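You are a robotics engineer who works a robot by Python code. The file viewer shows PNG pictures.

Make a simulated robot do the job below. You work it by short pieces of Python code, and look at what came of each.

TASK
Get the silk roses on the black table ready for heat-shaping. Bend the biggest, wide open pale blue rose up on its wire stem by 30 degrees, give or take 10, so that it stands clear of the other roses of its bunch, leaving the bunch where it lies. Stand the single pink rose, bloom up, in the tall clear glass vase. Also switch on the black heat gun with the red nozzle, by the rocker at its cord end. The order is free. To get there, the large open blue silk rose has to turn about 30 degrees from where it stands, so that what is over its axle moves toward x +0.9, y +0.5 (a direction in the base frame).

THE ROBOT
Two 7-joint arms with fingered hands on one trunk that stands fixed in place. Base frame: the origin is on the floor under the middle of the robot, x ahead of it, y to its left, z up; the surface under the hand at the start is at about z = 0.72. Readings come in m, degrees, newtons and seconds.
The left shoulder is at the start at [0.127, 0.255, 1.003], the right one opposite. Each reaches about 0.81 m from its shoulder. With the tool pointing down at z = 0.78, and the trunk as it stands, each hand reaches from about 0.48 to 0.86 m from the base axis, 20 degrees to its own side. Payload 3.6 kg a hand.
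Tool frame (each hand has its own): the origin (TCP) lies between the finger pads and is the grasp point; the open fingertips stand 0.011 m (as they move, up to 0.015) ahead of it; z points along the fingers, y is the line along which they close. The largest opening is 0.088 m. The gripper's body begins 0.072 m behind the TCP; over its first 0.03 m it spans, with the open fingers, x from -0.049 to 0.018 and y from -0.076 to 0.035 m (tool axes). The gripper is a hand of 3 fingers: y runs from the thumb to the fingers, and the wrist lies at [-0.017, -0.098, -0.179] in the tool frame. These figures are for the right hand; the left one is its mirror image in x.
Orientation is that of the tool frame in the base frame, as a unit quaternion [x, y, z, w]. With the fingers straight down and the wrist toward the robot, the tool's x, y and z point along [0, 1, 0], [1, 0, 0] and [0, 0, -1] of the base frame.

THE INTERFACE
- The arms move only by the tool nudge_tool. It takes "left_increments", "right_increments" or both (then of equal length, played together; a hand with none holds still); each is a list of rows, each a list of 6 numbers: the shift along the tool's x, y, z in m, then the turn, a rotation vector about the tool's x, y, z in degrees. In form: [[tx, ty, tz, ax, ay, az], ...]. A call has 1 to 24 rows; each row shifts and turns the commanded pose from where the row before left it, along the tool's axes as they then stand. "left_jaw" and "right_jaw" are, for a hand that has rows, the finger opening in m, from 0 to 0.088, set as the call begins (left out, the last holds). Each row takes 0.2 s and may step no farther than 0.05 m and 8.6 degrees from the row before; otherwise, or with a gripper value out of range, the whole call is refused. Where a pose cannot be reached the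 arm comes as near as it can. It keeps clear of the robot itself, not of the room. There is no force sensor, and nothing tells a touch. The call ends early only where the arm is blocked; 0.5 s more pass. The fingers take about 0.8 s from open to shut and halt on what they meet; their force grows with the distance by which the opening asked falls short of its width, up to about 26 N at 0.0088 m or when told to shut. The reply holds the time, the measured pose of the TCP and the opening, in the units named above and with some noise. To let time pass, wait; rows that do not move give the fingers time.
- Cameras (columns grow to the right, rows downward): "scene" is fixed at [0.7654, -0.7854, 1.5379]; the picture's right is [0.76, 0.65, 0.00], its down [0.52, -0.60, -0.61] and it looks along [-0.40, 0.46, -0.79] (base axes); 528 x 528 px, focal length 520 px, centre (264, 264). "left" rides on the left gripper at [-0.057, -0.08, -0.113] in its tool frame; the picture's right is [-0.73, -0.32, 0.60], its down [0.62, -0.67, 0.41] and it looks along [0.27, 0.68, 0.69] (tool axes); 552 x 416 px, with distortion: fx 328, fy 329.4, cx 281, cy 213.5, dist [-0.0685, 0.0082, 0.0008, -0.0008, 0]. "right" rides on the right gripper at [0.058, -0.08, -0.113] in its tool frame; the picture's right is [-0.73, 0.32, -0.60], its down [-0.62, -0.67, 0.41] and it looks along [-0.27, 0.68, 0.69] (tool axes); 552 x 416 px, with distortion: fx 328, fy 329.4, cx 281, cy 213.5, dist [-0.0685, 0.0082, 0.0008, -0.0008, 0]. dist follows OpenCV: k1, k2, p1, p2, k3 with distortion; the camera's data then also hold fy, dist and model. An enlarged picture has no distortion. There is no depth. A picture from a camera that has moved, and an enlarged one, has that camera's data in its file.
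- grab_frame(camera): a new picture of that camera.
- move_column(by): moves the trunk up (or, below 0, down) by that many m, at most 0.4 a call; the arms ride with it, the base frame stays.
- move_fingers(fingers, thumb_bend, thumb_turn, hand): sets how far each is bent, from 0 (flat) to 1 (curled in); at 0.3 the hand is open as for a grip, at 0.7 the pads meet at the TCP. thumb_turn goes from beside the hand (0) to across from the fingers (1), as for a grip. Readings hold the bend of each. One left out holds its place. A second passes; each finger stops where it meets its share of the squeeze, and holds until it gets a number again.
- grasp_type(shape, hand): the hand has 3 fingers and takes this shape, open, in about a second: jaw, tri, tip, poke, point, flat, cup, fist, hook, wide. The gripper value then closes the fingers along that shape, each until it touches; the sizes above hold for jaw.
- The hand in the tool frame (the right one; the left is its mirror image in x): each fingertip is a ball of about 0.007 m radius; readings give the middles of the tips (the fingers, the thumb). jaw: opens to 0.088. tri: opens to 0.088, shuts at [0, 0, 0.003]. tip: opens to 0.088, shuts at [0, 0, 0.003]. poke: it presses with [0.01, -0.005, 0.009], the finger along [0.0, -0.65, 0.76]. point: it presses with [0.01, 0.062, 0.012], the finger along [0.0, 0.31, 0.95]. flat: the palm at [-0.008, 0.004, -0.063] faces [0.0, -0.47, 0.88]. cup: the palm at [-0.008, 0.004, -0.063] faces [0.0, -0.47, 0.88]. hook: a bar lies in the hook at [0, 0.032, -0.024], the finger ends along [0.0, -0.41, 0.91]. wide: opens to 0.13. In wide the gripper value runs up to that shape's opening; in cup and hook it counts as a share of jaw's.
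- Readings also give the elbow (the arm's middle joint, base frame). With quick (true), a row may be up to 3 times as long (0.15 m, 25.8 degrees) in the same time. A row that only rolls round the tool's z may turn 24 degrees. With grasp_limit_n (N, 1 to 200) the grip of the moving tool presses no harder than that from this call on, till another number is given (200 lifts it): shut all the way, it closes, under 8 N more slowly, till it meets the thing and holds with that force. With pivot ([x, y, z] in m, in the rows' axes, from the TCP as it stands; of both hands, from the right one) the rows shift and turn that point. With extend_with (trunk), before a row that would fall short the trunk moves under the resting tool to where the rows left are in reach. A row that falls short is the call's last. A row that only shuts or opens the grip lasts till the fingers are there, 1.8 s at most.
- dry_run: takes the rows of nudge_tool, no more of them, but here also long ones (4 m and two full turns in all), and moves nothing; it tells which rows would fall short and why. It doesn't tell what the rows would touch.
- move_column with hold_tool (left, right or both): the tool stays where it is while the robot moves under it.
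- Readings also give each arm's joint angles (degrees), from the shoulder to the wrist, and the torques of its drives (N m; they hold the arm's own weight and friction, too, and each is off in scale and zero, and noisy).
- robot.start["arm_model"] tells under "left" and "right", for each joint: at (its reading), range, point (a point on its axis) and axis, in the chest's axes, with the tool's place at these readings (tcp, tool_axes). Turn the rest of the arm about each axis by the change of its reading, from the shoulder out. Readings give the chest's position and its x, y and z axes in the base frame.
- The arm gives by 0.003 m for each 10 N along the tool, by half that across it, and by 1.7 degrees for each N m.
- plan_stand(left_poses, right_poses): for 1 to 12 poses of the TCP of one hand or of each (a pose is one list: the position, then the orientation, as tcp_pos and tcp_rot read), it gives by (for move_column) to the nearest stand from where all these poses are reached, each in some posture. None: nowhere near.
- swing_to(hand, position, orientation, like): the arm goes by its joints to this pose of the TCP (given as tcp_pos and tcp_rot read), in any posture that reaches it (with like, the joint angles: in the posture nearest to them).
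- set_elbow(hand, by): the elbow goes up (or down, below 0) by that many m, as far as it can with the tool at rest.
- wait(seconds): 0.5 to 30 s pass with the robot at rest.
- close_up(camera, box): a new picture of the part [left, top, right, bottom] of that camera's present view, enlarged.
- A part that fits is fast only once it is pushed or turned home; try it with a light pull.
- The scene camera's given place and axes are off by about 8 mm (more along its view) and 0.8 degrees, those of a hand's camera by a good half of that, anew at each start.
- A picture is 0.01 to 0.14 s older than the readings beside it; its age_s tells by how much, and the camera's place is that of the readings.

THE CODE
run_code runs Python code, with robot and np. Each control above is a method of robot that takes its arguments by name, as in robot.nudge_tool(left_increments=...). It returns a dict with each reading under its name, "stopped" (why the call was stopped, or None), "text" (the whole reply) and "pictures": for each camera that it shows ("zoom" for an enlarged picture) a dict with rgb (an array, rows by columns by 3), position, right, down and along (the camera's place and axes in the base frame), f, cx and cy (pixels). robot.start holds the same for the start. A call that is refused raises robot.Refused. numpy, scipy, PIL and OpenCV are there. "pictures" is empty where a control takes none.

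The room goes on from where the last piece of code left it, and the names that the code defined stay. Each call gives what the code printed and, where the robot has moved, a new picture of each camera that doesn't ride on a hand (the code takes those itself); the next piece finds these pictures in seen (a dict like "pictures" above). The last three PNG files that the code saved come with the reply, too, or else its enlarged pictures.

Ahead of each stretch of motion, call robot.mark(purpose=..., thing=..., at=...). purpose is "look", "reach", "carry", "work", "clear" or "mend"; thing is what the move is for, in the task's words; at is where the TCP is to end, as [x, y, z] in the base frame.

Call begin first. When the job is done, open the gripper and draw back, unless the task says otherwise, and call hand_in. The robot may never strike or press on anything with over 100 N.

Request:
begin()

```text
The code runs in /workdir/runs/start0.
time_s: 0.0
left_tcp_pos: [0.407, -0.0756, 1.0391]
left_tcp_rot: [0.707, 0.707, 0.0, -0.001]
left_width: 0.0881
left_shape: jaw
left_bend: [0.3, 0.3, 0.97]
left_fingertips: [[-0.0104, 0.0507, 0.0031], [0.0097, 0.0504, 0.0026], [0.0003, -0.0507, 0.0001]]
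left_joint angles: [131.3, -4.4, -67.3, 103.1, 82.6, -115.4, 103.3]
left_joint torques: [10.64, 3.06, 5.59, -1.11, -0.39, -0.03, 0.01]
left_elbow: [0.4027, 0.2024, 1.1454]
right_tcp_pos: [0.3706, -0.4619, 1.0573]
right_tcp_rot: [0.707, 0.707, 0.0, -0.001]
right_width: 0.0876
right_shape: jaw
right_bend: [0.3, 0.3, 0.97]
right_fingertips: [[0.01, 0.0516, 0.0033], [-0.0096, 0.0508, 0.0035], [0.0003, -0.051, 0.001]]
right_joint angles: [18.5, 83.7, 59.5, 119.2, 97.6, -113.7, 26.1]
right_joint torques: [3.32, 10.5, 2.88, -1.13, -0.15, 0.56, 0.14]
right_elbow: [0.1426, -0.5707, 0.9954]
trunk travel left (down, up): [-0.15, 0.607]
chest position: [0.1129, -0.0016, 1.0076]
chest axes: [[0.9588, 0.0003, -0.284], [0.0002, 1.0, 0.0016], [0.284, -0.0016, 0.9588]]
at 0 s; pictures: scene
```

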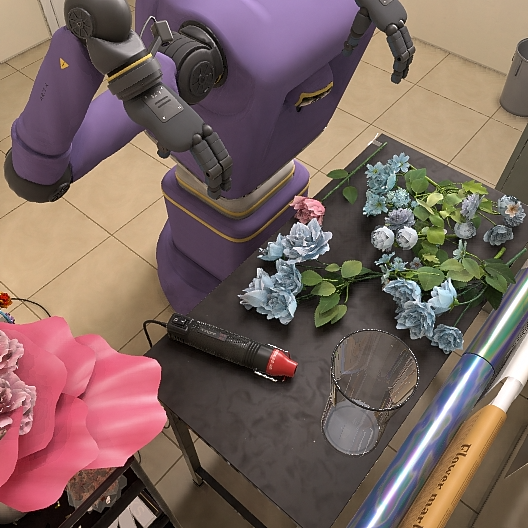

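```python
import json
print(robot.start.keys())
print(robot.start['arm_model'])
sc=robot.start['pictures']['scene']
print({k:v for k,v in sc.items() if k!='rgb'})
from PIL import Image
def save(p,n): Image.fromarray(np.asarray(p['rgb']).astype(np.uint8)).save(n)
L0=robot.grab_frame(camera='left')['pictures']['left']
R0=robot.grab_frame(camera='right')['pictures']['right']
print({k:v for k,v in L0.items() if k!='rgb'})
print({k:v for k,v in R0.items() if k!='rgb'})
save(L0,'L0.png');save(R0,'R0.png')
z=robot.close_up(camera='scene',box=[220,130,420,330])['pictures']['zoom']
print({k:v for k,v in z.items() if k!='rgb'}, z['rgb'].shape)
save(z,'z0.png')
```

```text
dict_keys(['stopped', 'text', 'time_s', 'left_tcp_pos', 'left_tcp_rot', 'left_width', 'left_shape', 'left_bend', 'left_fingertips', 'left_joint angles', 'left_joint torques', 'left_elbow', 'right_tcp_pos', 'right_tcp_rot', 'right_width', 'right_shape', 'right_bend', 'right_fingertips', 'right_joint angles', 'right_joint torques', 'right_elbow', 'trunk travel left (down, up)', 'chest position', 'chest axes', 'pictures', 'arm_model'])
{'left': {'at': [131.29, -4.39, -67.27, 103.07, 82.62, -115.43, 103.34], 'range': [[-66.0, 170.0], [-23.0, 147.0], [-147.0, 147.0], [2.0, 144.0], [-164.0, 164.0], [-115.0, 115.0], [-172.0, 172.0]], 'point': [[0.0161, 0.1882, -0.0001], [0.0162, 0.2562, -0.0002], [0.0861, 0.2491, 0.0616], [0.2401, 0.2058, 0.2131], [0.216, 0.1166, 0.2416], [0.1239, -0.0553, 0.2589], [0.1682, -0.0554, 0.2263]], 'axis': [[-0.0005, -1.0, 0.0016], [-0.6627, 0.0015, 0.7489], [-0.7467, 0.0758, -0.6609], [0.5889, -0.3867, -0.7097], [0.4702, 0.8781, -0.0884], [-0.5763, 0.2296, -0.7843], [-0.8056, 0.0019, 0.5925]], 'slides': [False, False, False, False, False, False, False], 'tcp': [0.2689, -0.0725, 0.1156], 'tool_axes':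 [[0.0008, 1.0, -0.002], [0.958, -0.0002, 0.2868], [0.2868, -0.0022, -0.958]]}, 'right': {'at': [18.45, 83.71, 59.48, 119.24, 97.62, -113.71, 26.09], 'range': [[-66.0, 170.0], [-23.0, 147.0], [-147.0, 147.0], [2.0, 144.0], [-164.0, 164.0], [-115.0, 115.0], [-172.0, 172.0]], 'point': [[0.016, -0.185, 0.0004], [0.0159, -0.253, 0.0006], [0.0192, -0.346, -0.009], [0.0328, -0.5659, -0.003], [0.0517, -0.5552, 0.0912], [0.0838, -0.476, 0.2674], [0.1281, -0.4761, 0.2348]], 'axis': [[-0.0005, -1.0, 0.0016], [-0.9474, -0.0001, -0.3201], [0.0346, -0.9942, -0.1023], [-0.9777, -0.0549, 0.2027], [0.1638, 0.4045, 0.8998], [0.2598, -0.8976, 0.3562], [0.8055, -0.002, -0.5926]], 'slides': [False, False, False, False, False, False, False], 'tcp': [0.2288, -0.4597, 0.124], 'tool_axes': [[0.0009, 1.0, -0.0021], [0.958, -0.0003, 0.2866], [0.2866, -0.0023, -0.958]]}}
{'position': array([ 0.7654, -0.7854,  1.5379]), 'right': array([0.7563, 0.6542, 0.    ]), 'down': array([ 0.5194, -0.6005, -0.608 ]), 'along': array([-0.3978,  0.4598, -0.794 ]), 'f': 520.5, 'cx': 264.0, 'cy': 264.0, 'age_s': 0.114}
{'position': array([ 0.3278, -0.1349,  1.1523]), 'right': array([-0.3182, -0.7344, -0.5994]), 'down': array([-0.6655,  0.6235, -0.4106]), 'along': array([ 0.6752,  0.2682, -0.6871]), 'f': 328.0, 'cx': 281.0, 'cy': 213.5, 'fy': 329.4, 'dist': array([-0.0685,  0.0082,  0.0008, -0.0008,  0.    ]), 'model': 'radial', 'age_s': 0.047}
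{'position': array([ 0.2894, -0.4053,  1.1713]), 'right': array([ 0.3195, -0.7353,  0.5976]), 'down': array([-0.6654, -0.6231, -0.411 ]), 'along': array([ 0.6746, -0.2663, -0.6885]), 'f': 328.0, 'cx': 281.0, 'cy': 213.5, 'fy': 329.4, 'dist': array([-0.0685,  0.0082,  0.0008, -0.0008,  0.    ]), 'model': 'radial', 'age_s': 0.056}
{'position': array([ 0.7654, -0.7854,  1.5379]), 'right': array([0.7563, 0.6542, 0.    ]), 'down': array([ 0.5194, -0.6005, -0.608 ]), 'along': array([-0.3978,  0.4598, -0.794 ]), 'f': 1374.0, 'cx': 116.2, 'cy': 353.8, 'age_s': 0.114} (528, 528, 3)
at 0 s; pictures: L0.png, R0.png, z0.png
```

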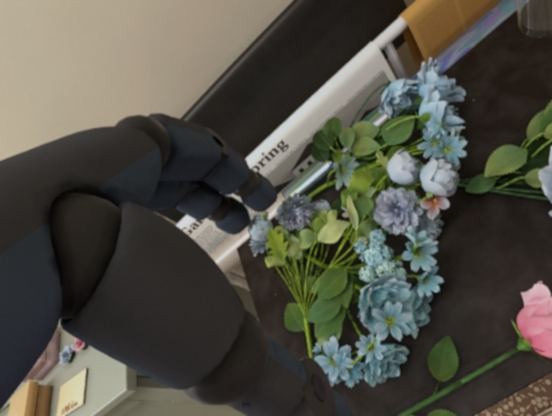

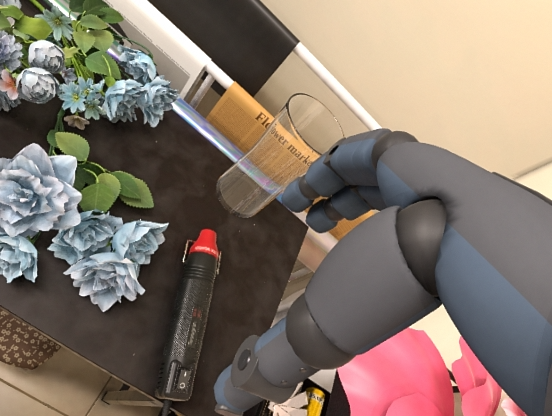

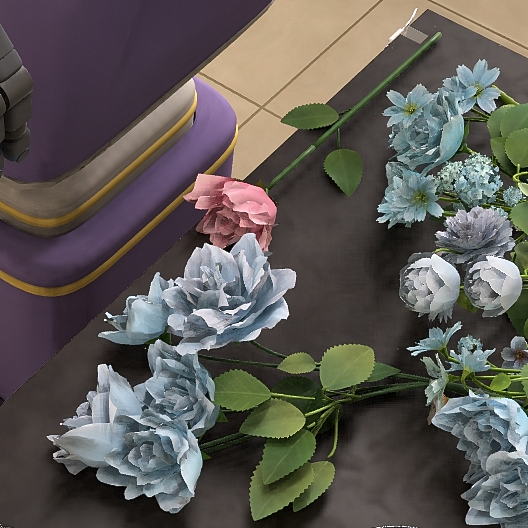

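```python
def zoom(cam,box,name=None):
    z=robot.close_up(camera=cam,box=box)['pictures']['zoom']
    if name: save(z,name)
    return z
zA=zoom('scene',[230,200,380,350],'zA.png')
zB=zoom('right',[0,110,200,320],'zB.png')
zC=zoom('left',[380,100,552,300],'zC.png')
for z in (zA,zB,zC): print({k:v for k,v in z.items() if k!='rgb'}, z['rgb'].shape)
```

```text
{'position': array([ 0.7654, -0.7854,  1.5379]), 'right': array([0.7563, 0.6542, 0.    ]), 'down': array([ 0.5194, -0.6005, -0.608 ]), 'along': array([-0.3978,  0.4598, -0.794 ]), 'f': 1832.0, 'cx': 119.7, 'cy': 225.3, 'age_s': 0.114} (528, 528, 3)
{'position': array([ 0.2894, -0.4053,  1.1713]), 'right': array([ 0.3195, -0.7353,  0.5976]), 'down': array([-0.6654, -0.6231, -0.411 ]), 'along': array([ 0.6746, -0.2663, -0.6885]), 'f': 618.0, 'cx': 580.9, 'cy': 206.2, 'age_s': 0.056} (417, 552, 3)
{'position': array([ 0.3278, -0.1349,  1.1523]), 'right': array([-0.3182, -0.7344, -0.5994]), 'down': array([-0.6655,  0.6235, -0.4106]), 'along': array([ 0.6752,  0.2682, -0.6871]), 'f': 649.1, 'cx': -58.3, 'cy': 237.6, 'age_s': 0.047} (417, 552, 3)
at 0 s; pictures: zA.png, zB.png, zC.png
```

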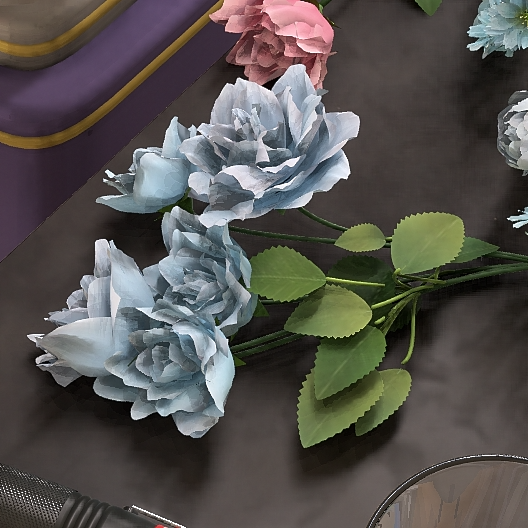

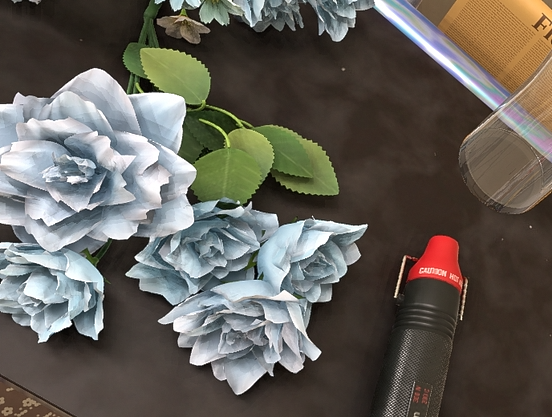

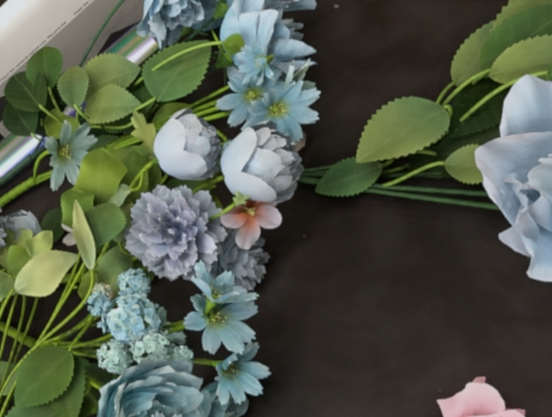

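```python
zD=zoom('scene',[140,285,240,385],'zD.png')
zE=zoom('right',[130,310,236,416],'zE.png')
zF=zoom('scene',[300,315,450,465],'zF.png')
for z in (zD,zE,zF): print({k:v for k,v in z.items() if k!='rgb'}, z['rgb'].shape)
```

```text
{'position': array([ 0.7654, -0.7854,  1.5379]), 'right': array([0.7563, 0.6542, 0.    ]), 'down': array([ 0.5194, -0.6005, -0.608 ]), 'along': array([-0.3978,  0.4598, -0.794 ]), 'f': 2748.1, 'cx': 654.7, 'cy': -110.9, 'age_s': 0.114} (528, 528, 3)
{'position': array([ 0.2894, -0.4053,  1.1713]), 'right': array([ 0.3195, -0.7353,  0.5976]), 'down': array([-0.6654, -0.6231, -0.411 ]), 'along': array([ 0.6746, -0.2663, -0.6885]), 'f': 1212.6, 'cx': 649.5, 'cy': -357.7, 'age_s': 0.056} (417, 552, 3)
{'position': array([ 0.7654, -0.7854,  1.5379]), 'right': array([0.7563, 0.6542, 0.    ]), 'down': array([ 0.5194, -0.6005, -0.608 ]), 'along': array([-0.3978,  0.4598, -0.794 ]), 'f': 1832.0, 'cx': -126.7, 'cy': -179.5, 'age_s': 0.114} (528, 528, 3)
at 0 s; pictures: zD.png, zE.png, zF.png
```

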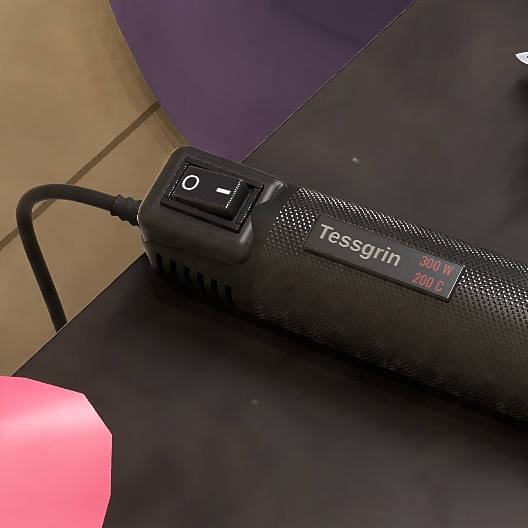

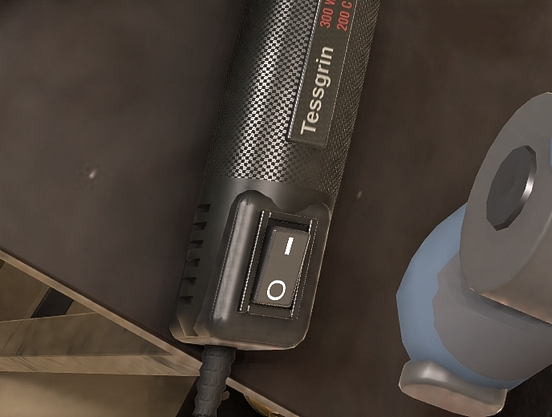

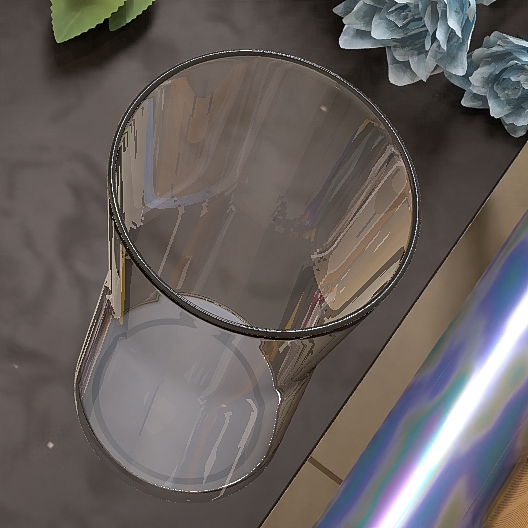

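```python
import cv2
from scipy.spatial.transform import Rotation as Rot
np.set_printoptions(precision=4,suppress=True,linewidth=160)
def ray(p,u,v):
    f=p['f'];fy=p.get('fy',f)
    if 'dist' in p and p['dist'] is not None:
        K=np.array([[f,0,p['cx']],[0,fy,p['cy']],[0,0,1.]])
        x,y=cv2.undistortPoints(np.array([[[u,v]]],float),K,np.array(p['dist'],float))[0,0]
    else:
        x=(u-p['cx'])/f;y=(v-p['cy'])/fy
    d=np.array(p['along'])+x*np.array(p['right'])+y*np.array(p['down'])
    return np.array(p['position'],float),d/np.linalg.norm(d)
def onz(p,u,v,z):
    o,d=ray(p,u,v); return o+d*(z-o[2])/d[2]
def tri(*obs):
    A=np.zeros((3,3));b=np.zeros(3);rs=[]
    for p,u,v in obs:
        o,d=ray(p,u,v);M=np.eye(3)-np.outer(d,d);A+=M;b+=M@o;rs.append((o,d))
    X=np.linalg.solve(A,b)
    return X,np.array([np.linalg.norm(np.cross(X-o,d)) for o,d in rs])
def proj(p,X):
    X=np.atleast_2d(X)-np.array(p['position']);c=np.stack([X@p['right'],X@p['down'],X@p['along']],1)
    x=c[:,0]/c[:,2];y=c[:,1]/c[:,2]
    if 'dist' in p and p['dist'] is not None:
        k1,k2,p1,p2,k3=p['dist'];r2=x*x+y*y;g=1+k1*r2+k2*r2*r2+k3*r2**3
        x,y=x*g+2*p1*x*y+p2*(r2+2*x*x),y*g+p1*(r2+2*y*y)+2*p2*x*y
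    return np.stack([p['f']*x+p['cx'],p.get('fy',p['f'])*y+p['cy']],1)
z0=z=None
z0=zoom('scene',[220,130,420,330])
print('I',tri((zD,223,190),(zE,289,246)))
print('O',tri((zD,191,183),(zE,276,290)))
print('spot1',tri((zD,355,159),(zE,91,174)))
print('spot2',tri((zD,255,402),(zE,359,197)))
print('T',tri((zD,325,231),(zE,309,128)))
print('rose centre',tri((zA,240,142),(zB,72,170)))
print('rose2 centre',tri((zA,163,360),(zB,320,268)),tri((zA,163,360),(zB,240,335)))
print('table',[onz(sc,*q,0.72) for q in [(381,133),(141,358),(300,500),(500,195)]])
print('leaf tip',tri((zA,304,447),(zB,338,194)))
zG=zoom('scene',[280,125,400,245],'zG.png')
zH=zoom('left',[380,260,552,416],'zH.png')
zI=zoom('right',[200,80,360,230],'zI.png')
```

```text
I (array([ 0.3734, -0.5326,  0.7991]), array([0.0037, 0.0037]))
O (array([ 0.3627, -0.5364,  0.7963]), array([0.004, 0.004]))
spot1 (array([ 0.3734, -0.4808,  0.7546]), array([0.003, 0.003]))
spot2 (array([ 0.4096, -0.5634,  0.7477]), array([0.0028, 0.0028]))
T (array([ 0.405 , -0.5214,  0.795 ]), array([0.0027, 0.0027]))
rose centre (array([ 0.4221, -0.295 ,  0.8299]), array([0.0006, 0.0006]))
rose2 centre (array([ 0.4665, -0.4107,  0.8059]), array([0.0016, 0.0016])) (array([ 0.4363, -0.3907,  0.7462]), array([0.0135, 0.0135]))
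table [array([0.3079, 0.1818, 0.72  ]), array([ 0.3286, -0.6073,  0.72  ]), array([ 0.6813, -0.6074,  0.72  ]), array([0.6235, 0.1731, 0.72  ])]
leaf tip (array([ 0.5361, -0.388 ,  0.7721]), array([0.0024, 0.0024]))
at 0 s; pictures: zG.png, zH.png, zI.png
```

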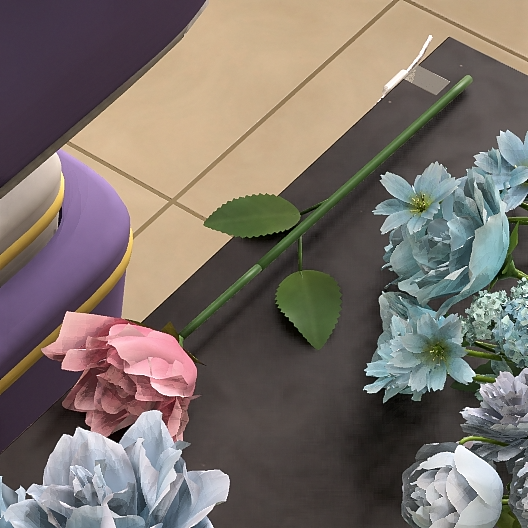

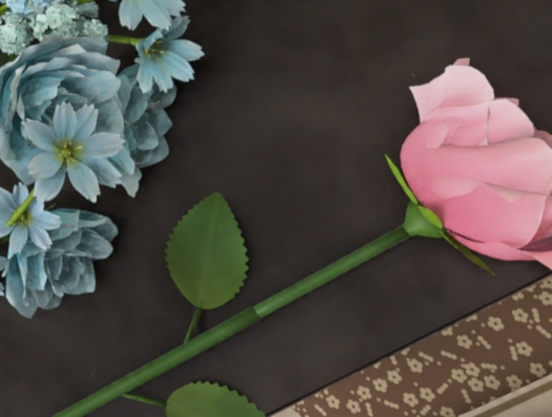

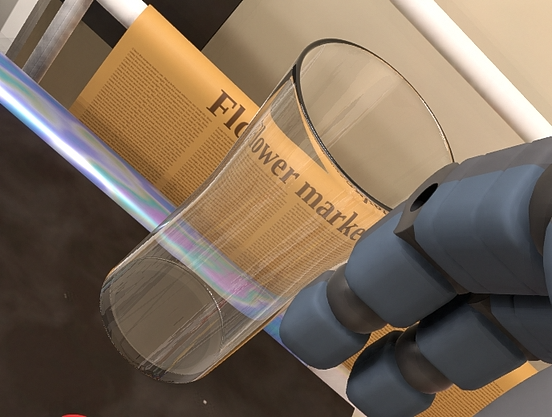

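```python
for n,a,b in [('junction',(259,268),(257,313)),('leaf tip',(318,349),(217,193)),('leaf base',(301,270),(201,308)),('leaf joint',(301,237),(186,342)),('leaf2 joint',(327,201),(122,394)),('calyx',(180,337),(410,230)),('daisy',(436,352),(160,48)),('daisy2',(420,203),(68,151))]:
    print(n,tri((zG,*a),(zH,*b)))
print('spot3',tri((zF,50,445),(zI,65,296)))
print('vase bottom',tri((zF,176,402),(zI,163,318)))
zJ=zoom('scene',[175,125,255,205],'zJ.png')
zK=zoom('scene',[340,0,428,88],'zK.png')
zL=zoom('scene',[330,220,528,418],'zL.png')
r=robot.start
def tool(r,h):
    return np.array(r[h+'_tcp_pos']),Rot.from_quat(r[h+'_tcp_rot']).as_matrix()
for h,zz in (('right',zJ),('left',zK)):
    p,R=tool(r,h); T=p+np.array(r[h+'_fingertips'])@R.T; print(T,proj(zz,T))
```

```text
junction (array([ 0.3678, -0.0823,  0.773 ]), array([0.0027, 0.0027]))
leaf tip (array([ 0.4125, -0.0947,  0.758 ]), array([0.0023, 0.0023]))
leaf base (array([ 0.3793, -0.0635,  0.7652]), array([0.0021, 0.0021]))
leaf joint (array([ 0.3708, -0.0532,  0.7741]), array([0.0022, 0.0022]))
leaf2 joint (array([ 0.3652, -0.0207,  0.772 ]), array([0.0035, 0.0035]))
calyx (array([ 0.3676, -0.1439,  0.7735]), array([0.0029, 0.0029]))
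daisy (array([ 0.4674, -0.1093,  0.8018]), array([0.0072, 0.0072]))
daisy2 (array([ 0.4324, -0.0671,  0.8423]), array([0.0008, 0.0008]))
spot3 (array([ 0.6556, -0.4714,  0.6957]), array([0.0471, 0.0471]))
vase bottom (array([ 0.6783, -0.4827,  0.7443]), array([0.0007, 0.0007]))
[[ 0.4222 -0.4519  1.0539]
 [ 0.4214 -0.4715  1.0537]
 [ 0.3196 -0.4616  1.0564]] [[376.5103 487.93  ]
 [304.5176 541.7426]
 [-20.1969 271.5302]]
[[ 0.4577 -0.086   1.0359]
 [ 0.4574 -0.0659  1.0364]
 [ 0.3563 -0.0753  1.0391]] [[377.2976 566.23  ]
 [415.9401 530.9035]
 [ 91.2492 400.1745]]
at 0 s; pictures: zJ.png, zK.png, zL.png
```

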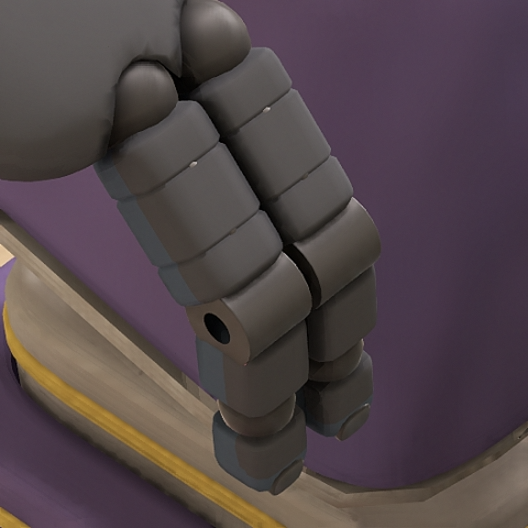

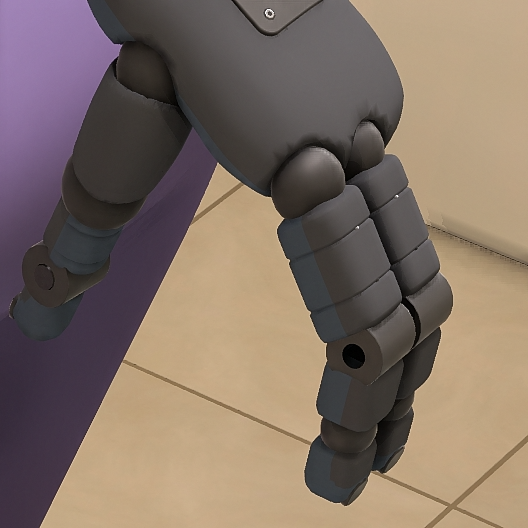

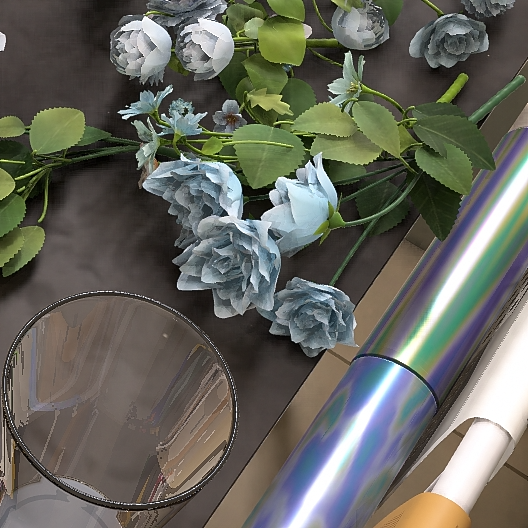

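```python
from PIL import ImageDraw
def draw(p,pts,name,scale=1,lines=None):
    im=Image.fromarray(np.asarray(p['rgb']).astype(np.uint8))
    if scale!=1: im=im.resize((im.width*scale,im.height*scale),Image.LANCZOS)
    d=ImageDraw.Draw(im)
    if pts is not None:
        for i,(u,v) in enumerate(proj(p,pts)):
            u=(u+.5)*scale-.5;v=(v+.5)*scale-.5
            d.ellipse([u-3,v-3,u+3,v+3],outline=(255,0,0));d.text((u+4,v),str(i),fill=(255,255,0))
    for L in (lines or []):
        d.line([tuple((q+.5)*scale-.5) for q in proj(p,np.array(L))],fill=(0,255,0))
    im.save(name)
zM=zoom('right',[240,140,380,260]);zN=zoom('left',[190,150,330,270])
for h,zz,n in (('right',zM,'zM.png'),('left',zN,'zN.png')):
    p,R=tool(r,h); T=p+np.array(r[h+'_fingertips'])@R.T; print(T,proj(zz,T)); draw(zz,T,n)
zO=zoom('right',[0,0,190,140],'zO.png')
```

```text
[[ 0.4222 -0.4519  1.0539]
 [ 0.4214 -0.4715  1.0537]
 [ 0.3196 -0.4616  1.0564]] [[214.5786 187.0639]
 [298.2831 266.4438]
 [ -0.8068 872.2818]]
[[ 0.4577 -0.086   1.0359]
 [ 0.4574 -0.0659  1.0364]
 [ 0.3563 -0.0753  1.0391]] [[302.4985 169.5255]
 [211.9054 247.5493]
 [500.8598 871.8925]]
at 0 s; pictures: zM.png, zN.png, zO.png
```

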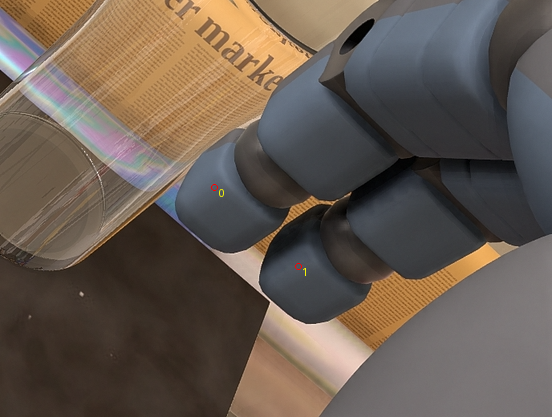

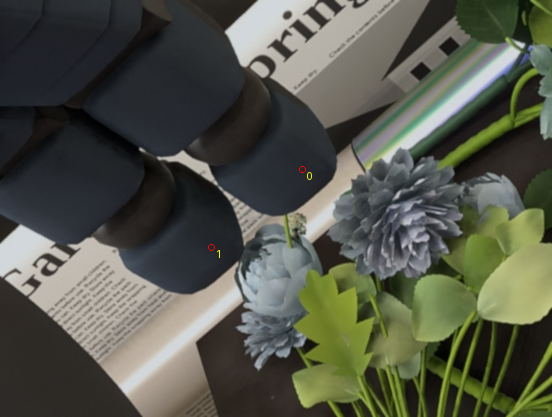

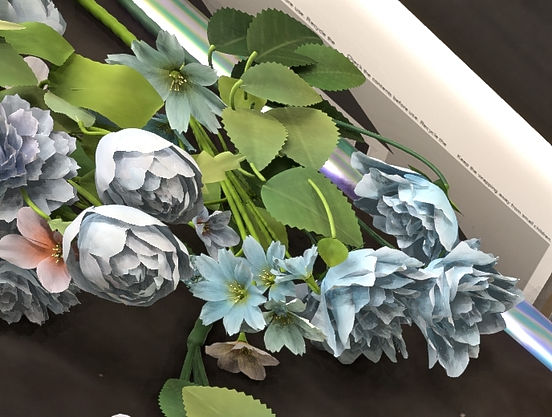

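```python
from scipy.optimize import least_squares
# each obs: (camname, picture, u, v, sigma_px)
def tagged(p,cam,r=None):
    p=dict(p);p['cam']=cam
    if cam!='scene':
        p['tp'],p['tR']=tool(r,cam)
    return p
for n in ['sc','zA','zD','zF','zG','zJ','zK','zL','z0']: globals()[n]=tagged(globals()[n],'scene')
for n in ['R0','zB','zE','zI','zM','zO']: globals()[n]=tagged(globals()[n],'right',r)
for n in ['L0','zC','zH','zN']: globals()[n]=tagged(globals()[n],'left',r)
CAL={'scene':np.zeros(6),'left':np.zeros(6),'right':np.zeros(6)}
def cor(p,cal=None):
    cal=cal or CAL
    c=cal[p['cam']];q=dict(p)
    B=np.eye(3) if p['cam']=='scene' else p['tR']
    dR=Rot.from_rotvec(B@c[3:]).as_matrix()
    q['position']=np.array(p['position'])+B@c[:3]
    for k in ('right','down','along'): q[k]=dR@np.array(p[k])
    return q
PTS={
'I':[(zD,223,190),(zE,289,246)],'O':[(zD,191,183),(zE,276,290)],
't_spot1':[(zD,355,159),(zE,91,174)],'t_spot2':[(zD,255,402),(zE,359,197)],
'T':[(zD,325,231),(zE,309,128)],'leaftipB':[(zA,304,447),(zB,338,194)],
'junction':[(zG,259,268),(zH,257,313)],'leaf tip':[(zG,318,349),(zH,217,193)],'leaf base':[(zG,301,270),(zH,201,308)],
'leaf joint':[(zG,301,237),(zH,186,342)],'calyx':[(zG,180,337),(zH,410,230)],'daisy2':[(zG,420,203),(zH,68,151)],
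'pinkfl':[(zC,251,211),(zO,57,254)],'daisy3':[(zC,278,108),(zO,236,292)],'daisy4':[(zC,64,151),(zO,177,80)],
't_spot3':[(zF,50,445),(zM,81,294)],
}
for k,v in PTS.items(): print(k,tri(*v))
pR,RR=tool(r,'right');pL,RL=tool(r,'left')
TR=pR+np.array(r['right_fingertips'])@RR.T;TL=pL+np.array(r['left_fingertips'])@RL.T
KNOWN=[(zJ,TR[0],333,408,12),(zJ,TR[1],258,462,12),(zK,TL[0],335,478,10),(zK,TL[1],380,447,10),(zK,TL[2],40,314,10),
 (zM,TR[0],217,195,15),(zM,TR[1],302,272,15),(zN,TL[0],295,175,15),(zN,TL[1],203,250,15)]
def BA(PTS,KNOWN):
    names=list(PTS);X0=np.array([tri(*[(cor(p),u,v) for p,u,v in PTS[n]])[0] for n in names])
    def res(x):
        cal={'scene':x[0:6],'left':x[6:12],'right':x[12:18]};zt=x[18];X=x[19:].reshape(-1,3);out=[]
        out+=list(x[0:3]/0.008)+list(x[3:6]/np.radians(0.8))
        for o in (6,12): out+=list(x[o:o+3]/0.003)+list(x[o+3:o+6]/np.radians(0.45))
        for n,Xi in zip(names,X):
            for p,u,v in PTS[n]:
                s=max(1.5,p['f']/900)
                out+=list((proj(cor(p,cal),Xi)[0]-[u,v])/s)
            if n.startswith('t_'): out.append((Xi[2]-zt)/0.0005)
        for p,Xi,u,v,s in KNOWN: out+=list((proj(cor(p,cal),Xi)[0]-[u,v])/s)
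        return np.array(out)
    x0=np.concatenate([CAL['scene'],CAL['left'],CAL['right'],[0.74],X0.ravel()])
    s=least_squares(res,x0,loss='soft_l1',x_scale=0.01)
    x=s.x
    CAL.update({'scene':x[0:6],'left':x[6:12],'right':x[12:18]})
    for k in CAL: print(k,CAL[k][:3],np.degrees(CAL[k][3:]))
    print('table',x[18],'cost',s.cost)
    for n in names: print(n,*ctri(*PTS[n]))
    for p,Xi,u,v,s_ in KNOWN: print(proj(cor(p),Xi)[0]-[u,v])
    return x[18]
def ctri(*obs): return tri(*[(cor(p),u,v) for p,u,v in obs])
ZT=BA(PTS,KNOWN)
```

```text
I (array([ 0.3734, -0.5326,  0.7991]), array([0.0037, 0.0037]))
O (array([ 0.3627, -0.5364,  0.7963]), array([0.004, 0.004]))
t_spot1 (array([ 0.3734, -0.4808,  0.7546]), array([0.003, 0.003]))
t_spot2 (array([ 0.4096, -0.5634,  0.7477]), array([0.0028, 0.0028]))
T (array([ 0.405 , -0.5214,  0.795 ]), array([0.0027, 0.0027]))
leaftipB (array([ 0.5361, -0.388 ,  0.7721]), array([0.0024, 0.0024]))
junction (array([ 0.3678, -0.0823,  0.773 ]), array([0.0027, 0.0027]))
leaf tip (array([ 0.4125, -0.0947,  0.758 ]), array([0.0023, 0.0023]))
leaf base (array([ 0.3793, -0.0635,  0.7652]), array([0.0021, 0.0021]))
leaf joint (array([ 0.3708, -0.0532,  0.7741]), array([0.0022, 0.0022]))
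calyx (array([ 0.3676, -0.1439,  0.7735]), array([0.0029, 0.0029]))
daisy2 (array([ 0.4324, -0.0671,  0.8423]), array([0.0008, 0.0008]))
pinkfl (array([ 0.5373, -0.1757,  0.7898]), array([0.0005, 0.0005]))
daisy3 (array([ 0.5776, -0.2269,  0.7961]), array([0.0003, 0.0003]))
daisy4 (array([ 0.6789, -0.1115,  0.7786]), array([0.0014, 0.0014]))
t_spot3 (array([ 0.6474, -0.5338,  0.7427]), array([0.0013, 0.0013]))
scene [ 0.0039  0.0009 -0.0068] [-0.7055 -0.4862 -0.7289]
left [0.0005 0.0041 0.0045] [-0.0492  0.1761  0.0062]
right [ 0.0011 -0.0021 -0.0024] [-0.182   0.0846  0.009 ]
table 0.7276752556697955 cost 6.23442300034971
I [ 0.3802 -0.536   0.7782] [0.0001 0.0001]
O [ 0.369  -0.5397  0.7752] [0.0001 0.0001]
t_spot1 [ 0.3802 -0.482   0.7285] [0.0004 0.0004]
t_spot2 [ 0.4174 -0.5678  0.7272] [0.0001 0.0001]
T [ 0.4132 -0.5247  0.7743] [0.0001 0.0001]
leaftipB [ 0.5498 -0.3871  0.7496] [0.0003 0.0003]
junction [ 0.3778 -0.0744  0.739 ] [0.0001 0.0001]
leaf tip [ 0.4246 -0.0887  0.7258] [0.0004 0.0004]
leaf base [ 0.3898 -0.0544  0.7299] [0.0002 0.0002]
leaf joint [ 0.3807 -0.0428  0.738 ] [0. 0.]
calyx [ 0.3777 -0.1405  0.744 ] [0.0007 0.0007]
daisy2 [ 0.4459 -0.0595  0.8123] [0.0003 0.0003]
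pinkfl [ 0.5375 -0.1733  0.7921] [0.0003 0.0003]
daisy3 [ 0.5786 -0.224   0.7969] [0.0001 0.0001]
daisy4 [ 0.6767 -0.1104  0.7828] [0.0006 0.0006]
t_spot3 [ 0.6613 -0.5388  0.7275] [0.0001 0.0001]
[-4.1412 -1.3606]
[-1.4059 -0.6201]
[4.1513 2.8853]
[-2.101  -1.9959]
[10.0361  2.2122]
[-4.0017 -2.0805]
[-6.6072 -1.3372]
[ 2.1539 -3.8736]
[0.9497 1.8737]
at 0 s; pictures: none, as the robot has not moved
```

```python
rimF=[(250,51),(109,180),(419,215),(290,335),(150,93),(360,97),(380,300),(160,285),(200,58),(310,62),(220,323)]
rimI=[(334,40),(297,68),(310,47),(305,118),(340,171),(385,208),(400,75),(440,127),(453,160),(370,52)]
def rimres(x):
    out=[]
    for p,pts in ((zF,rimF),(zI,rimI)):
        for u,v in pts:
            P=onz(cor(p),u,v,x[2]); out.append(np.hypot(P[0]-x[0],P[1]-x[1])-x[3])
    return out
s=least_squares(rimres,[0.69,-0.49,0.92,0.055]);print(s.x,np.array(s.fun)); VR=s.x
print('vase bottom',ctri((zF,176,402),(zI,163,318)))
print([onz(cor(zF),u,v,0.727) for u,v in [(75,400),(180,501),(278,430)]])
print('stem end',[onz(cor(zG),469,80,z) for z in (0.728,0.732)])
print('pink bloom',[onz(cor(zG),u,v,0.76) for u,v in [(42,350),(125,375),(195,400),(90,430)]])
print('pink bloom L',[onz(cor(zH),u,v,0.765) for u,v in [(410,88),(465,60),(552,265),(480,180)]])
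print('blue centre',ctri((zA,240,142),(zB,72,170)))
zP=zoom('scene',[285,215,385,315],'zP.png');zP=tagged(zP,'scene')
zQ=zoom('left',[440,130,552,230],'zQ.png');zQ=tagged(zQ,'left',r)
zR=zoom('right',[0,100,130,250],'zR.png');zR=tagged(zR,'right',r)
```

```text
[ 0.6932 -0.4857  0.9433  0.0535] [ 0.0005 -0.0003  0.0002 -0.0004 -0.0022 -0.0007 -0.0001 -0.0007  0.0001  0.0012 -0.0005 -0.0007 -0.0002 -0.0013  0.0011  0.001   0.0009  0.0006  0.0009
  0.0005  0.0003]
vase bottom (array([ 0.6934, -0.4865,  0.7285]), array([0.0018, 0.0018]))
[array([ 0.6578, -0.5157,  0.727 ]), array([ 0.7181, -0.5219,  0.727 ]), array([ 0.7337, -0.4691,  0.727 ])]
stem end [array([0.3767, 0.1206, 0.728 ]), array([0.3787, 0.1161, 0.732 ])]
pink bloom [array([ 0.3426, -0.2003,  0.76  ]), array([ 0.3811, -0.1882,  0.76  ]), array([ 0.4144, -0.18  ,  0.76  ]), array([ 0.3891, -0.2246,  0.76  ])]
pink bloom L [array([ 0.4134, -0.1748,  0.765 ]), array([ 0.4121, -0.1955,  0.765 ]), array([ 0.3486, -0.1671,  0.765 ]), array([ 0.3779, -0.1696,  0.765 ])]
blue centre (array([ 0.4323, -0.2858,  0.8004]), array([0.0037, 0.0037]))
at 0 s; pictures: zP.png, zQ.png, zR.png
```

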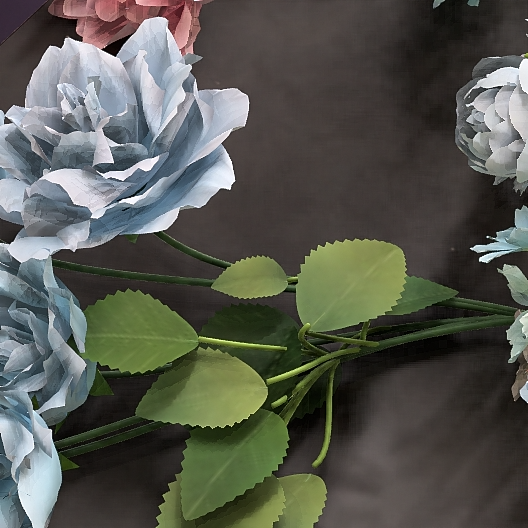

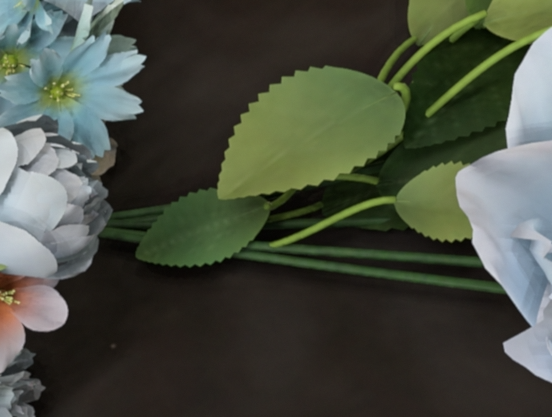

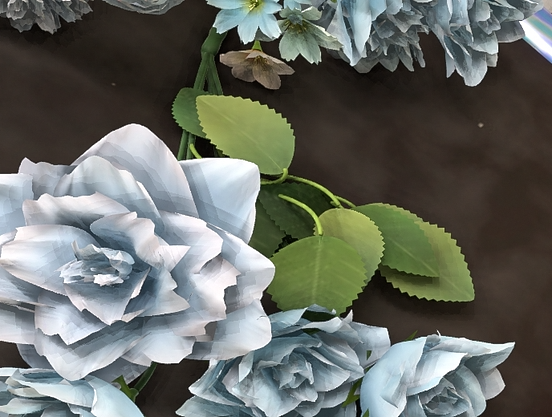

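```python
S=[(246,96),(233,183),(160,19),(15,260),(60,42),(75,100),(196,88)]
Rr=[(134,124),(258,162),(274,270),(268,330),(180,160),(97,265),(20,165),(80,383),(75,160)]
for a in S:
    for b in Rr:
        X,e=ctri((zP,*a),(zR,*b))
        if e[0]<0.0025: print(a,b,X,e[0])
print('L')
for a in S:
    for b in [(458,172),(503,345),(507,145),(470,160)]:
        X,e=ctri((zP,*a),(zQ,*b))
        if e[0]<0.0025: print(a,b,X,e[0])
print('leaf A tip',ctri((zP,402,245),(zQ,219,197),(zR,197,97)))
print('leaf A base',ctri((zP,303,327),(zQ,398,88),(zR,287,172)))
print('leaf dark tip',ctri((zP,458,293),(zQ,137,255)))
print('small leaf base',ctri((zP,288,280),(zQ,396,200)))
print('junction',[onz(cor(zR),212,45,z) for z in (0.725,0.73,0.74)])
print('stemL1',[onz(cor(zQ),*q,0.733) for q in [(103,233),(240,255),(500,287),(250,246),(480,262)]])
print('stemS',[onz(cor(zP),*q,0.733) for q in [(512,311),(440,301),(230,266),(160,235),(212,283),(55,265)]])
```

```text
(246, 96) (134, 124) [ 0.4774 -0.2548  0.8229] 0.0005318473587402014
(233, 183) (258, 162) [ 0.4961 -0.2904  0.8242] 0.0020647832423791026
(233, 183) (180, 160) [ 0.4873 -0.2687  0.8   ] 0.0020636439392714917
(160, 19) (134, 124) [ 0.4541 -0.2743  0.8638] 0.0015968123659030656
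(160, 19) (20, 165) [ 0.437  -0.2493  0.8278] 0.0004038914090383504
(160, 19) (75, 160) [ 0.4437 -0.2619  0.8422] 0.001711293236016234
(15, 260) (268, 330) [ 0.4502 -0.3397  0.7971] 0.002317745639526254
(75, 100) (97, 265) [ 0.4293 -0.2848  0.8117] 5.752878643794808e-05
(196, 88) (75, 160) [ 0.4571 -0.2514  0.8103] 0.0012383292791856824
L
(246, 96) (458, 172) [ 0.4775 -0.2547  0.8235] 0.00015137820819344095
(246, 96) (470, 160) [ 0.4779 -0.2569  0.8257] 0.0009044795387008487
(233, 183) (507, 145) [ 0.4868 -0.273   0.8016] 0.0011473537207805397
(233, 183) (470, 160) [ 0.4878 -0.2688  0.7985] 0.0018270538718827588
(196, 88) (503, 345) [ 0.4507 -0.2407  0.7945] 0.0006747577375280496
leaf A tip (array([ 0.5361, -0.2353,  0.7691]), array([0.0011, 0.0005, 0.0013]))
leaf A base (array([ 0.5308, -0.2853,  0.77  ]), array([0.0008, 0.0012, 0.0015]))
leaf dark tip (array([ 0.5534, -0.2154,  0.7367]), array([0.0002, 0.0002]))
small leaf base (array([ 0.5105, -0.2644,  0.7581]), array([0.0004, 0.0004]))
junction [array([ 0.5941, -0.2003,  0.725 ]), array([ 0.5907, -0.2025,  0.73  ]), array([ 0.5838, -0.2071,  0.74  ])]
stemL1 [array([ 0.569 , -0.2143,  0.733 ]), array([ 0.5355, -0.2352,  0.733 ]), array([ 0.485 , -0.2701,  0.733 ]), array([ 0.536, -0.239,  0.733]), array([ 0.4936, -0.2723,  0.733 ])]
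stemS [array([ 0.5713, -0.2072,  0.733 ]), array([ 0.5493, -0.22  ,  0.733 ]), array([ 0.4827, -0.2556,  0.733 ]), array([ 0.455 , -0.2607,  0.733 ]), array([ 0.4822, -0.266 ,  0.733 ]), array([ 0.4341, -0.2959,  0.733 ])]
at 0 s; pictures: none, as the robot has not moved
```

```python
AM=robot.start['arm_model']
def fk(h,q,chest=None,full=False):
    m=AM[h];cp,cR=chest if chest is not None else CH
    R=np.eye(3);t=np.zeros(3);pts=[]
    for i in range(7):
        a=np.array(m['axis'][i]);a=a/np.linalg.norm(a);p=np.array(m['point'][i])
        pts.append(cp+cR@(R@p+t))
        Ri=Rot.from_rotvec(a*np.radians(q[i]-m['at'][i])).as_matrix()
        t=t+R@(p-Ri@p);R=R@Ri
    P=cp+cR@(R@np.array(m['tcp'])+t);RR=cR@R@np.array(m['tool_axes']).T
    return (P,RR,np.array(pts)) if full else (P,RR)
def chest(r): return np.array(r['chest position']),np.array(r['chest axes']).T
CH=chest(r)
for h in ('left','right'): print(fk(h,r[h+'_joint angles'],full=True))
def mkR(z,y):
    z=np.array(z,float);z/=np.linalg.norm(z);y=np.array(y,float);y=y-z*(y@z);y/=np.linalg.norm(y)
    return np.stack([np.cross(y,z),y,z],1)
def pose(p,R): return [float(x) for x in list(p)+list(Rot.from_matrix(R).as_quat())]
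def ps(h,poses):
    try:
        o=robot.plan_stand(**{h+'_poses':[pose(p,R) for p,R in poses]}); return o['text']
    except robot.Refused as e: return 'REF '+str(e)
G=[0.378,-0.075,0.74]
print('A',ps('right',[(G,mkR([0,0,-1],[1,0,0]))]))
print('A20',ps('right',[(G,mkR([0,0.34,-0.94],[1,0,0]))]))
print('B',ps('right',[(G,mkR([0,0,-1],[-1,0,0]))]))
print('B20',ps('right',[(G,mkR([0,0.34,-0.94],[-1,0,0]))]))
print('LA',ps('left',[(G,mkR([0,0,-1],[1,0,0]))]))
print('rocker',ps('right',[([0.38,-0.536,0.785],mkR([0,0,-1],[1,0,0]))]))
print('blueL',ps('left',[([0.445,-0.28,0.80],mkR([0,0,-1],[0.5,-0.87,0]))]))
print('vaseA',ps('right',[([0.693,-0.486,z],mkR([1,0,0],[0,1,0])) for z in (0.98,1.18)]))
print('vaseB',ps('right',[([0.693,-0.486,z],mkR([1,0,0],[0,-1,0])) for z in (0.98,1.18)]))
```

```text
(array([ 0.4035, -0.0743,  1.0418]), array([[ 0.0016,  1.    ,  0.0035],
       [ 1.    , -0.0015,  0.    ],
       [ 0.0001,  0.0035, -1.    ]]), array([[ 0.1283,  0.1866,  1.0032],
       [ 0.1284,  0.2546,  1.0032],
       [ 0.213 ,  0.2474,  1.0426],
       [ 0.4036,  0.2039,  1.1441],
       [ 0.3886,  0.1146,  1.178 ],
       [ 0.3051, -0.0574,  1.2204],
       [ 0.3383, -0.0574,  1.1765]]))
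(array([ 0.3674, -0.4616,  1.0611]), array([[ 0.0012,  0.9999,  0.0042],
       [ 1.    , -0.0012,  0.0001],
       [ 0.0001,  0.0042, -0.9999]]), array([[ 0.1283, -0.1866,  1.0031],
       [ 0.1283, -0.2546,  1.0033],
       [ 0.1287, -0.3476,  0.9929],
       [ 0.1434, -0.5675,  0.9945],
       [ 0.1882, -0.557 ,  1.0795],
       [ 0.2688, -0.4782,  1.2396],
       [ 0.3021, -0.4783,  1.1958]]))
A by: 0.1
A20 by: 0.1
B by: 0.0
B20 by: 0.0
LA by: 0.1
rocker by: 0.0
blueL by: None
vaseA by: -0.1
vaseB by: 0.0
at 0 s; pictures: scene
```

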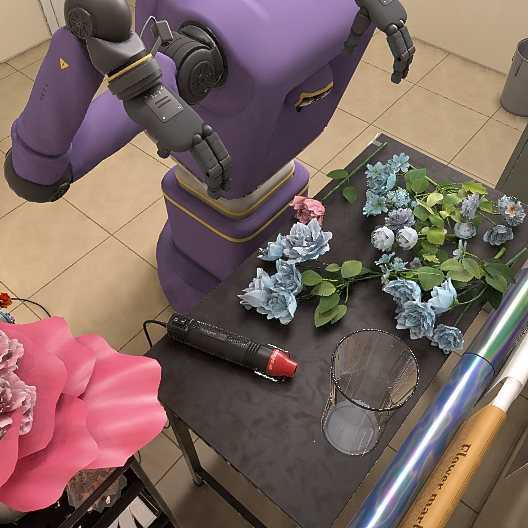

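```python
def yawv(d): return np.array([np.cos(np.radians(d)),np.sin(np.radians(d)),0])
def Rax(a,d): a=np.array(a,float); return Rot.from_rotvec(a/np.linalg.norm(a)*np.radians(d)).as_matrix()
AX=np.array([-0.485,0.875,0])
for h in ('right','left'):
  for yaw in (-150,-105,-60,-15,30,75,120,165):
    out=[]
    for tilt in (-30,-15,0,15):
        R=Rax(AX,tilt)@mkR([0,0,-1],yawv(yaw))
        out.append(ps(h,[([0.445,-0.28,0.80],R)]))
    print(h,yaw,out)
```

```text
right -150 ['by: 0.0', 'by: 0.0', 'by: 0.0', 'by: 0.0']
right -105 ['by: 0.0', 'by: 0.0', 'by: 0.0', 'by: 0.0']
right -60 ['by: 0.1', 'by: 0.1', 'by: 0.0', 'by: 0.0']
right -15 ['by: 0.1', 'by: 0.1', 'by: 0.1', 'by: 0.0']
right 30 ['by: 0.1', 'by: 0.1', 'by: 0.0', 'by: 0.0']
right 75 ['by: 0.0', 'by: 0.0', 'by: 0.0', 'by: 0.0']
right 120 ['by: 0.0', 'by: 0.0', 'by: 0.0', 'by: 0.0']
right 165 ['by: 0.0', 'by: 0.0', 'by: 0.0', 'by: 0.0']
left -150 ['by: None', 'by: None', 'by: None', 'by: None']
left -105 ['by: None', 'by: None', 'by: None', 'by: -0.1']
left -60 ['by: None', 'by: None', 'by: None', 'by: -0.1']
left -15 ['by: None', 'by: None', 'by: None', 'by: None']
left 30 ['by: None', 'by: None', 'by: None', 'by: None']
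left 75 ['by: None', 'by: None', 'by: None', 'by: None']
left 120 ['by: None', 'by: None', 'by: None', 'by: None']
left 165 ['by: None', 'by: None', 'by: None', 'by: None']
at 0 s; pictures: scene
```

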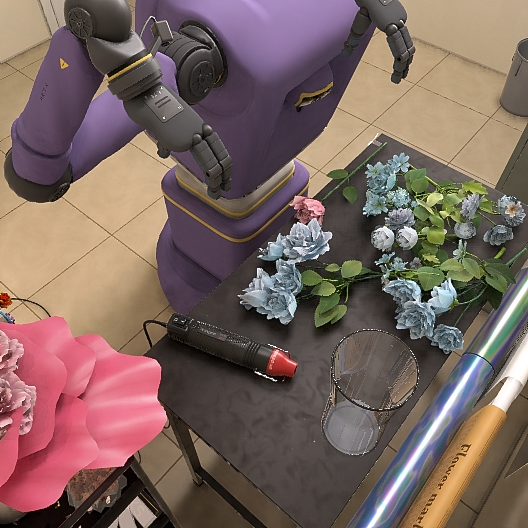

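```python
def ik(h,P,R,q0,chest=None,w=0.0005):
    rg=np.array(AM[h]['range'],float);q0=np.clip(np.array(q0,float),rg[:,0]+.01,rg[:,1]-.01)
    def f(q):
        p,Rr=fk(h,q,chest)
        return np.concatenate([(p-P)*10,Rot.from_matrix(Rr@R.T).as_rotvec()*2,(q-q0)*w*0.2])
    s=least_squares(f,q0,bounds=(rg[:,0],rg[:,1]))
    p,Rr,pts=fk(h,s.x,chest,True)
    return s.x,np.linalg.norm(p-P),np.degrees(Rot.from_matrix(Rr@R.T).magnitude()),pts
def interp(P0,R0,P1,R1,n):
    rv=Rot.from_matrix(R0.T@R1).as_rotvec()
    return [(P0+(np.array(P1)-P0)*t,R0@Rot.from_rotvec(rv*t).as_matrix()) for t in np.arange(1,n+1)/n]
def rows_from(P0,R0,path):
    rows=[]
    for P,R in path:
        rows.append([float(x) for x in list(R0.T@(P-P0))+list(np.degrees(Rot.from_matrix(R0.T@R).as_rotvec()))]);P0,R0=P,R
    return rows
# obstacles
print('other bunch edge',[onz(cor(zH),*q,z) for q in [(117,230),(60,318),(140,190),(175,90),(203,50),(90,200)] for z in (0.77,)])
print('daisy2 petals',[onz(cor(zH),*q,0.812) for q in [(45,200),(95,198),(122,150),(30,165)]])
print('leaf2 tip',[onz(cor(zG),204,222,z) for z in (0.725,0.74)])
print('stem end',[onz(cor(zG),469,80,z) for z in (0.725,0.728)])
for a in [(160,372),(165,415),(100,335),(55,316)]:
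    for b in [(338,370),(350,415),(420,329),(440,365),(460,337)]:
        X,e=ctri((sc,*a),(R0,*b))
        if e[0]<0.012: print(a,b,X,e[0])
zS=zoom('right',[320,300,552,416],'zS.png')
zT=zoom('scene',[0,290,238,528],'zT.png')
zU=zoom('scene',[350,150,440,240],'zU.png')
```

```text
other bunch edge [array([ 0.4225, -0.0499,  0.77  ]), array([ 0.4051, -0.0088,  0.77  ]), array([ 0.431 , -0.0676,  0.77  ]), array([ 0.4576, -0.1047,  0.77  ]), array([ 0.4653, -0.1247,  0.77  ]), array([ 0.4381, -0.0467,  0.77  ])]
daisy2 petals [array([ 0.4352, -0.0405,  0.812 ]), array([ 0.426 , -0.0585,  0.812 ]), array([ 0.4355, -0.0778,  0.812 ]), array([ 0.4499, -0.0423,  0.812 ])]
leaf2 tip [array([ 0.3311, -0.0531,  0.725 ]), array([ 0.3392, -0.0667,  0.74  ])]
stem end [array([0.3752, 0.124 , 0.725 ]), array([0.3767, 0.1206, 0.728 ])]
(100, 335) (350, 415) [ 0.3875 -0.6651  0.9169] 0.004707428600386942
(100, 335) (440, 365) [ 0.4395 -0.682   1.0015] 0.003342886640996303
(100, 335) (460, 337) [ 0.4591 -0.6832  1.0249] 0.008780127412154405
at 0 s; pictures: zS.png, zT.png, zU.png
```

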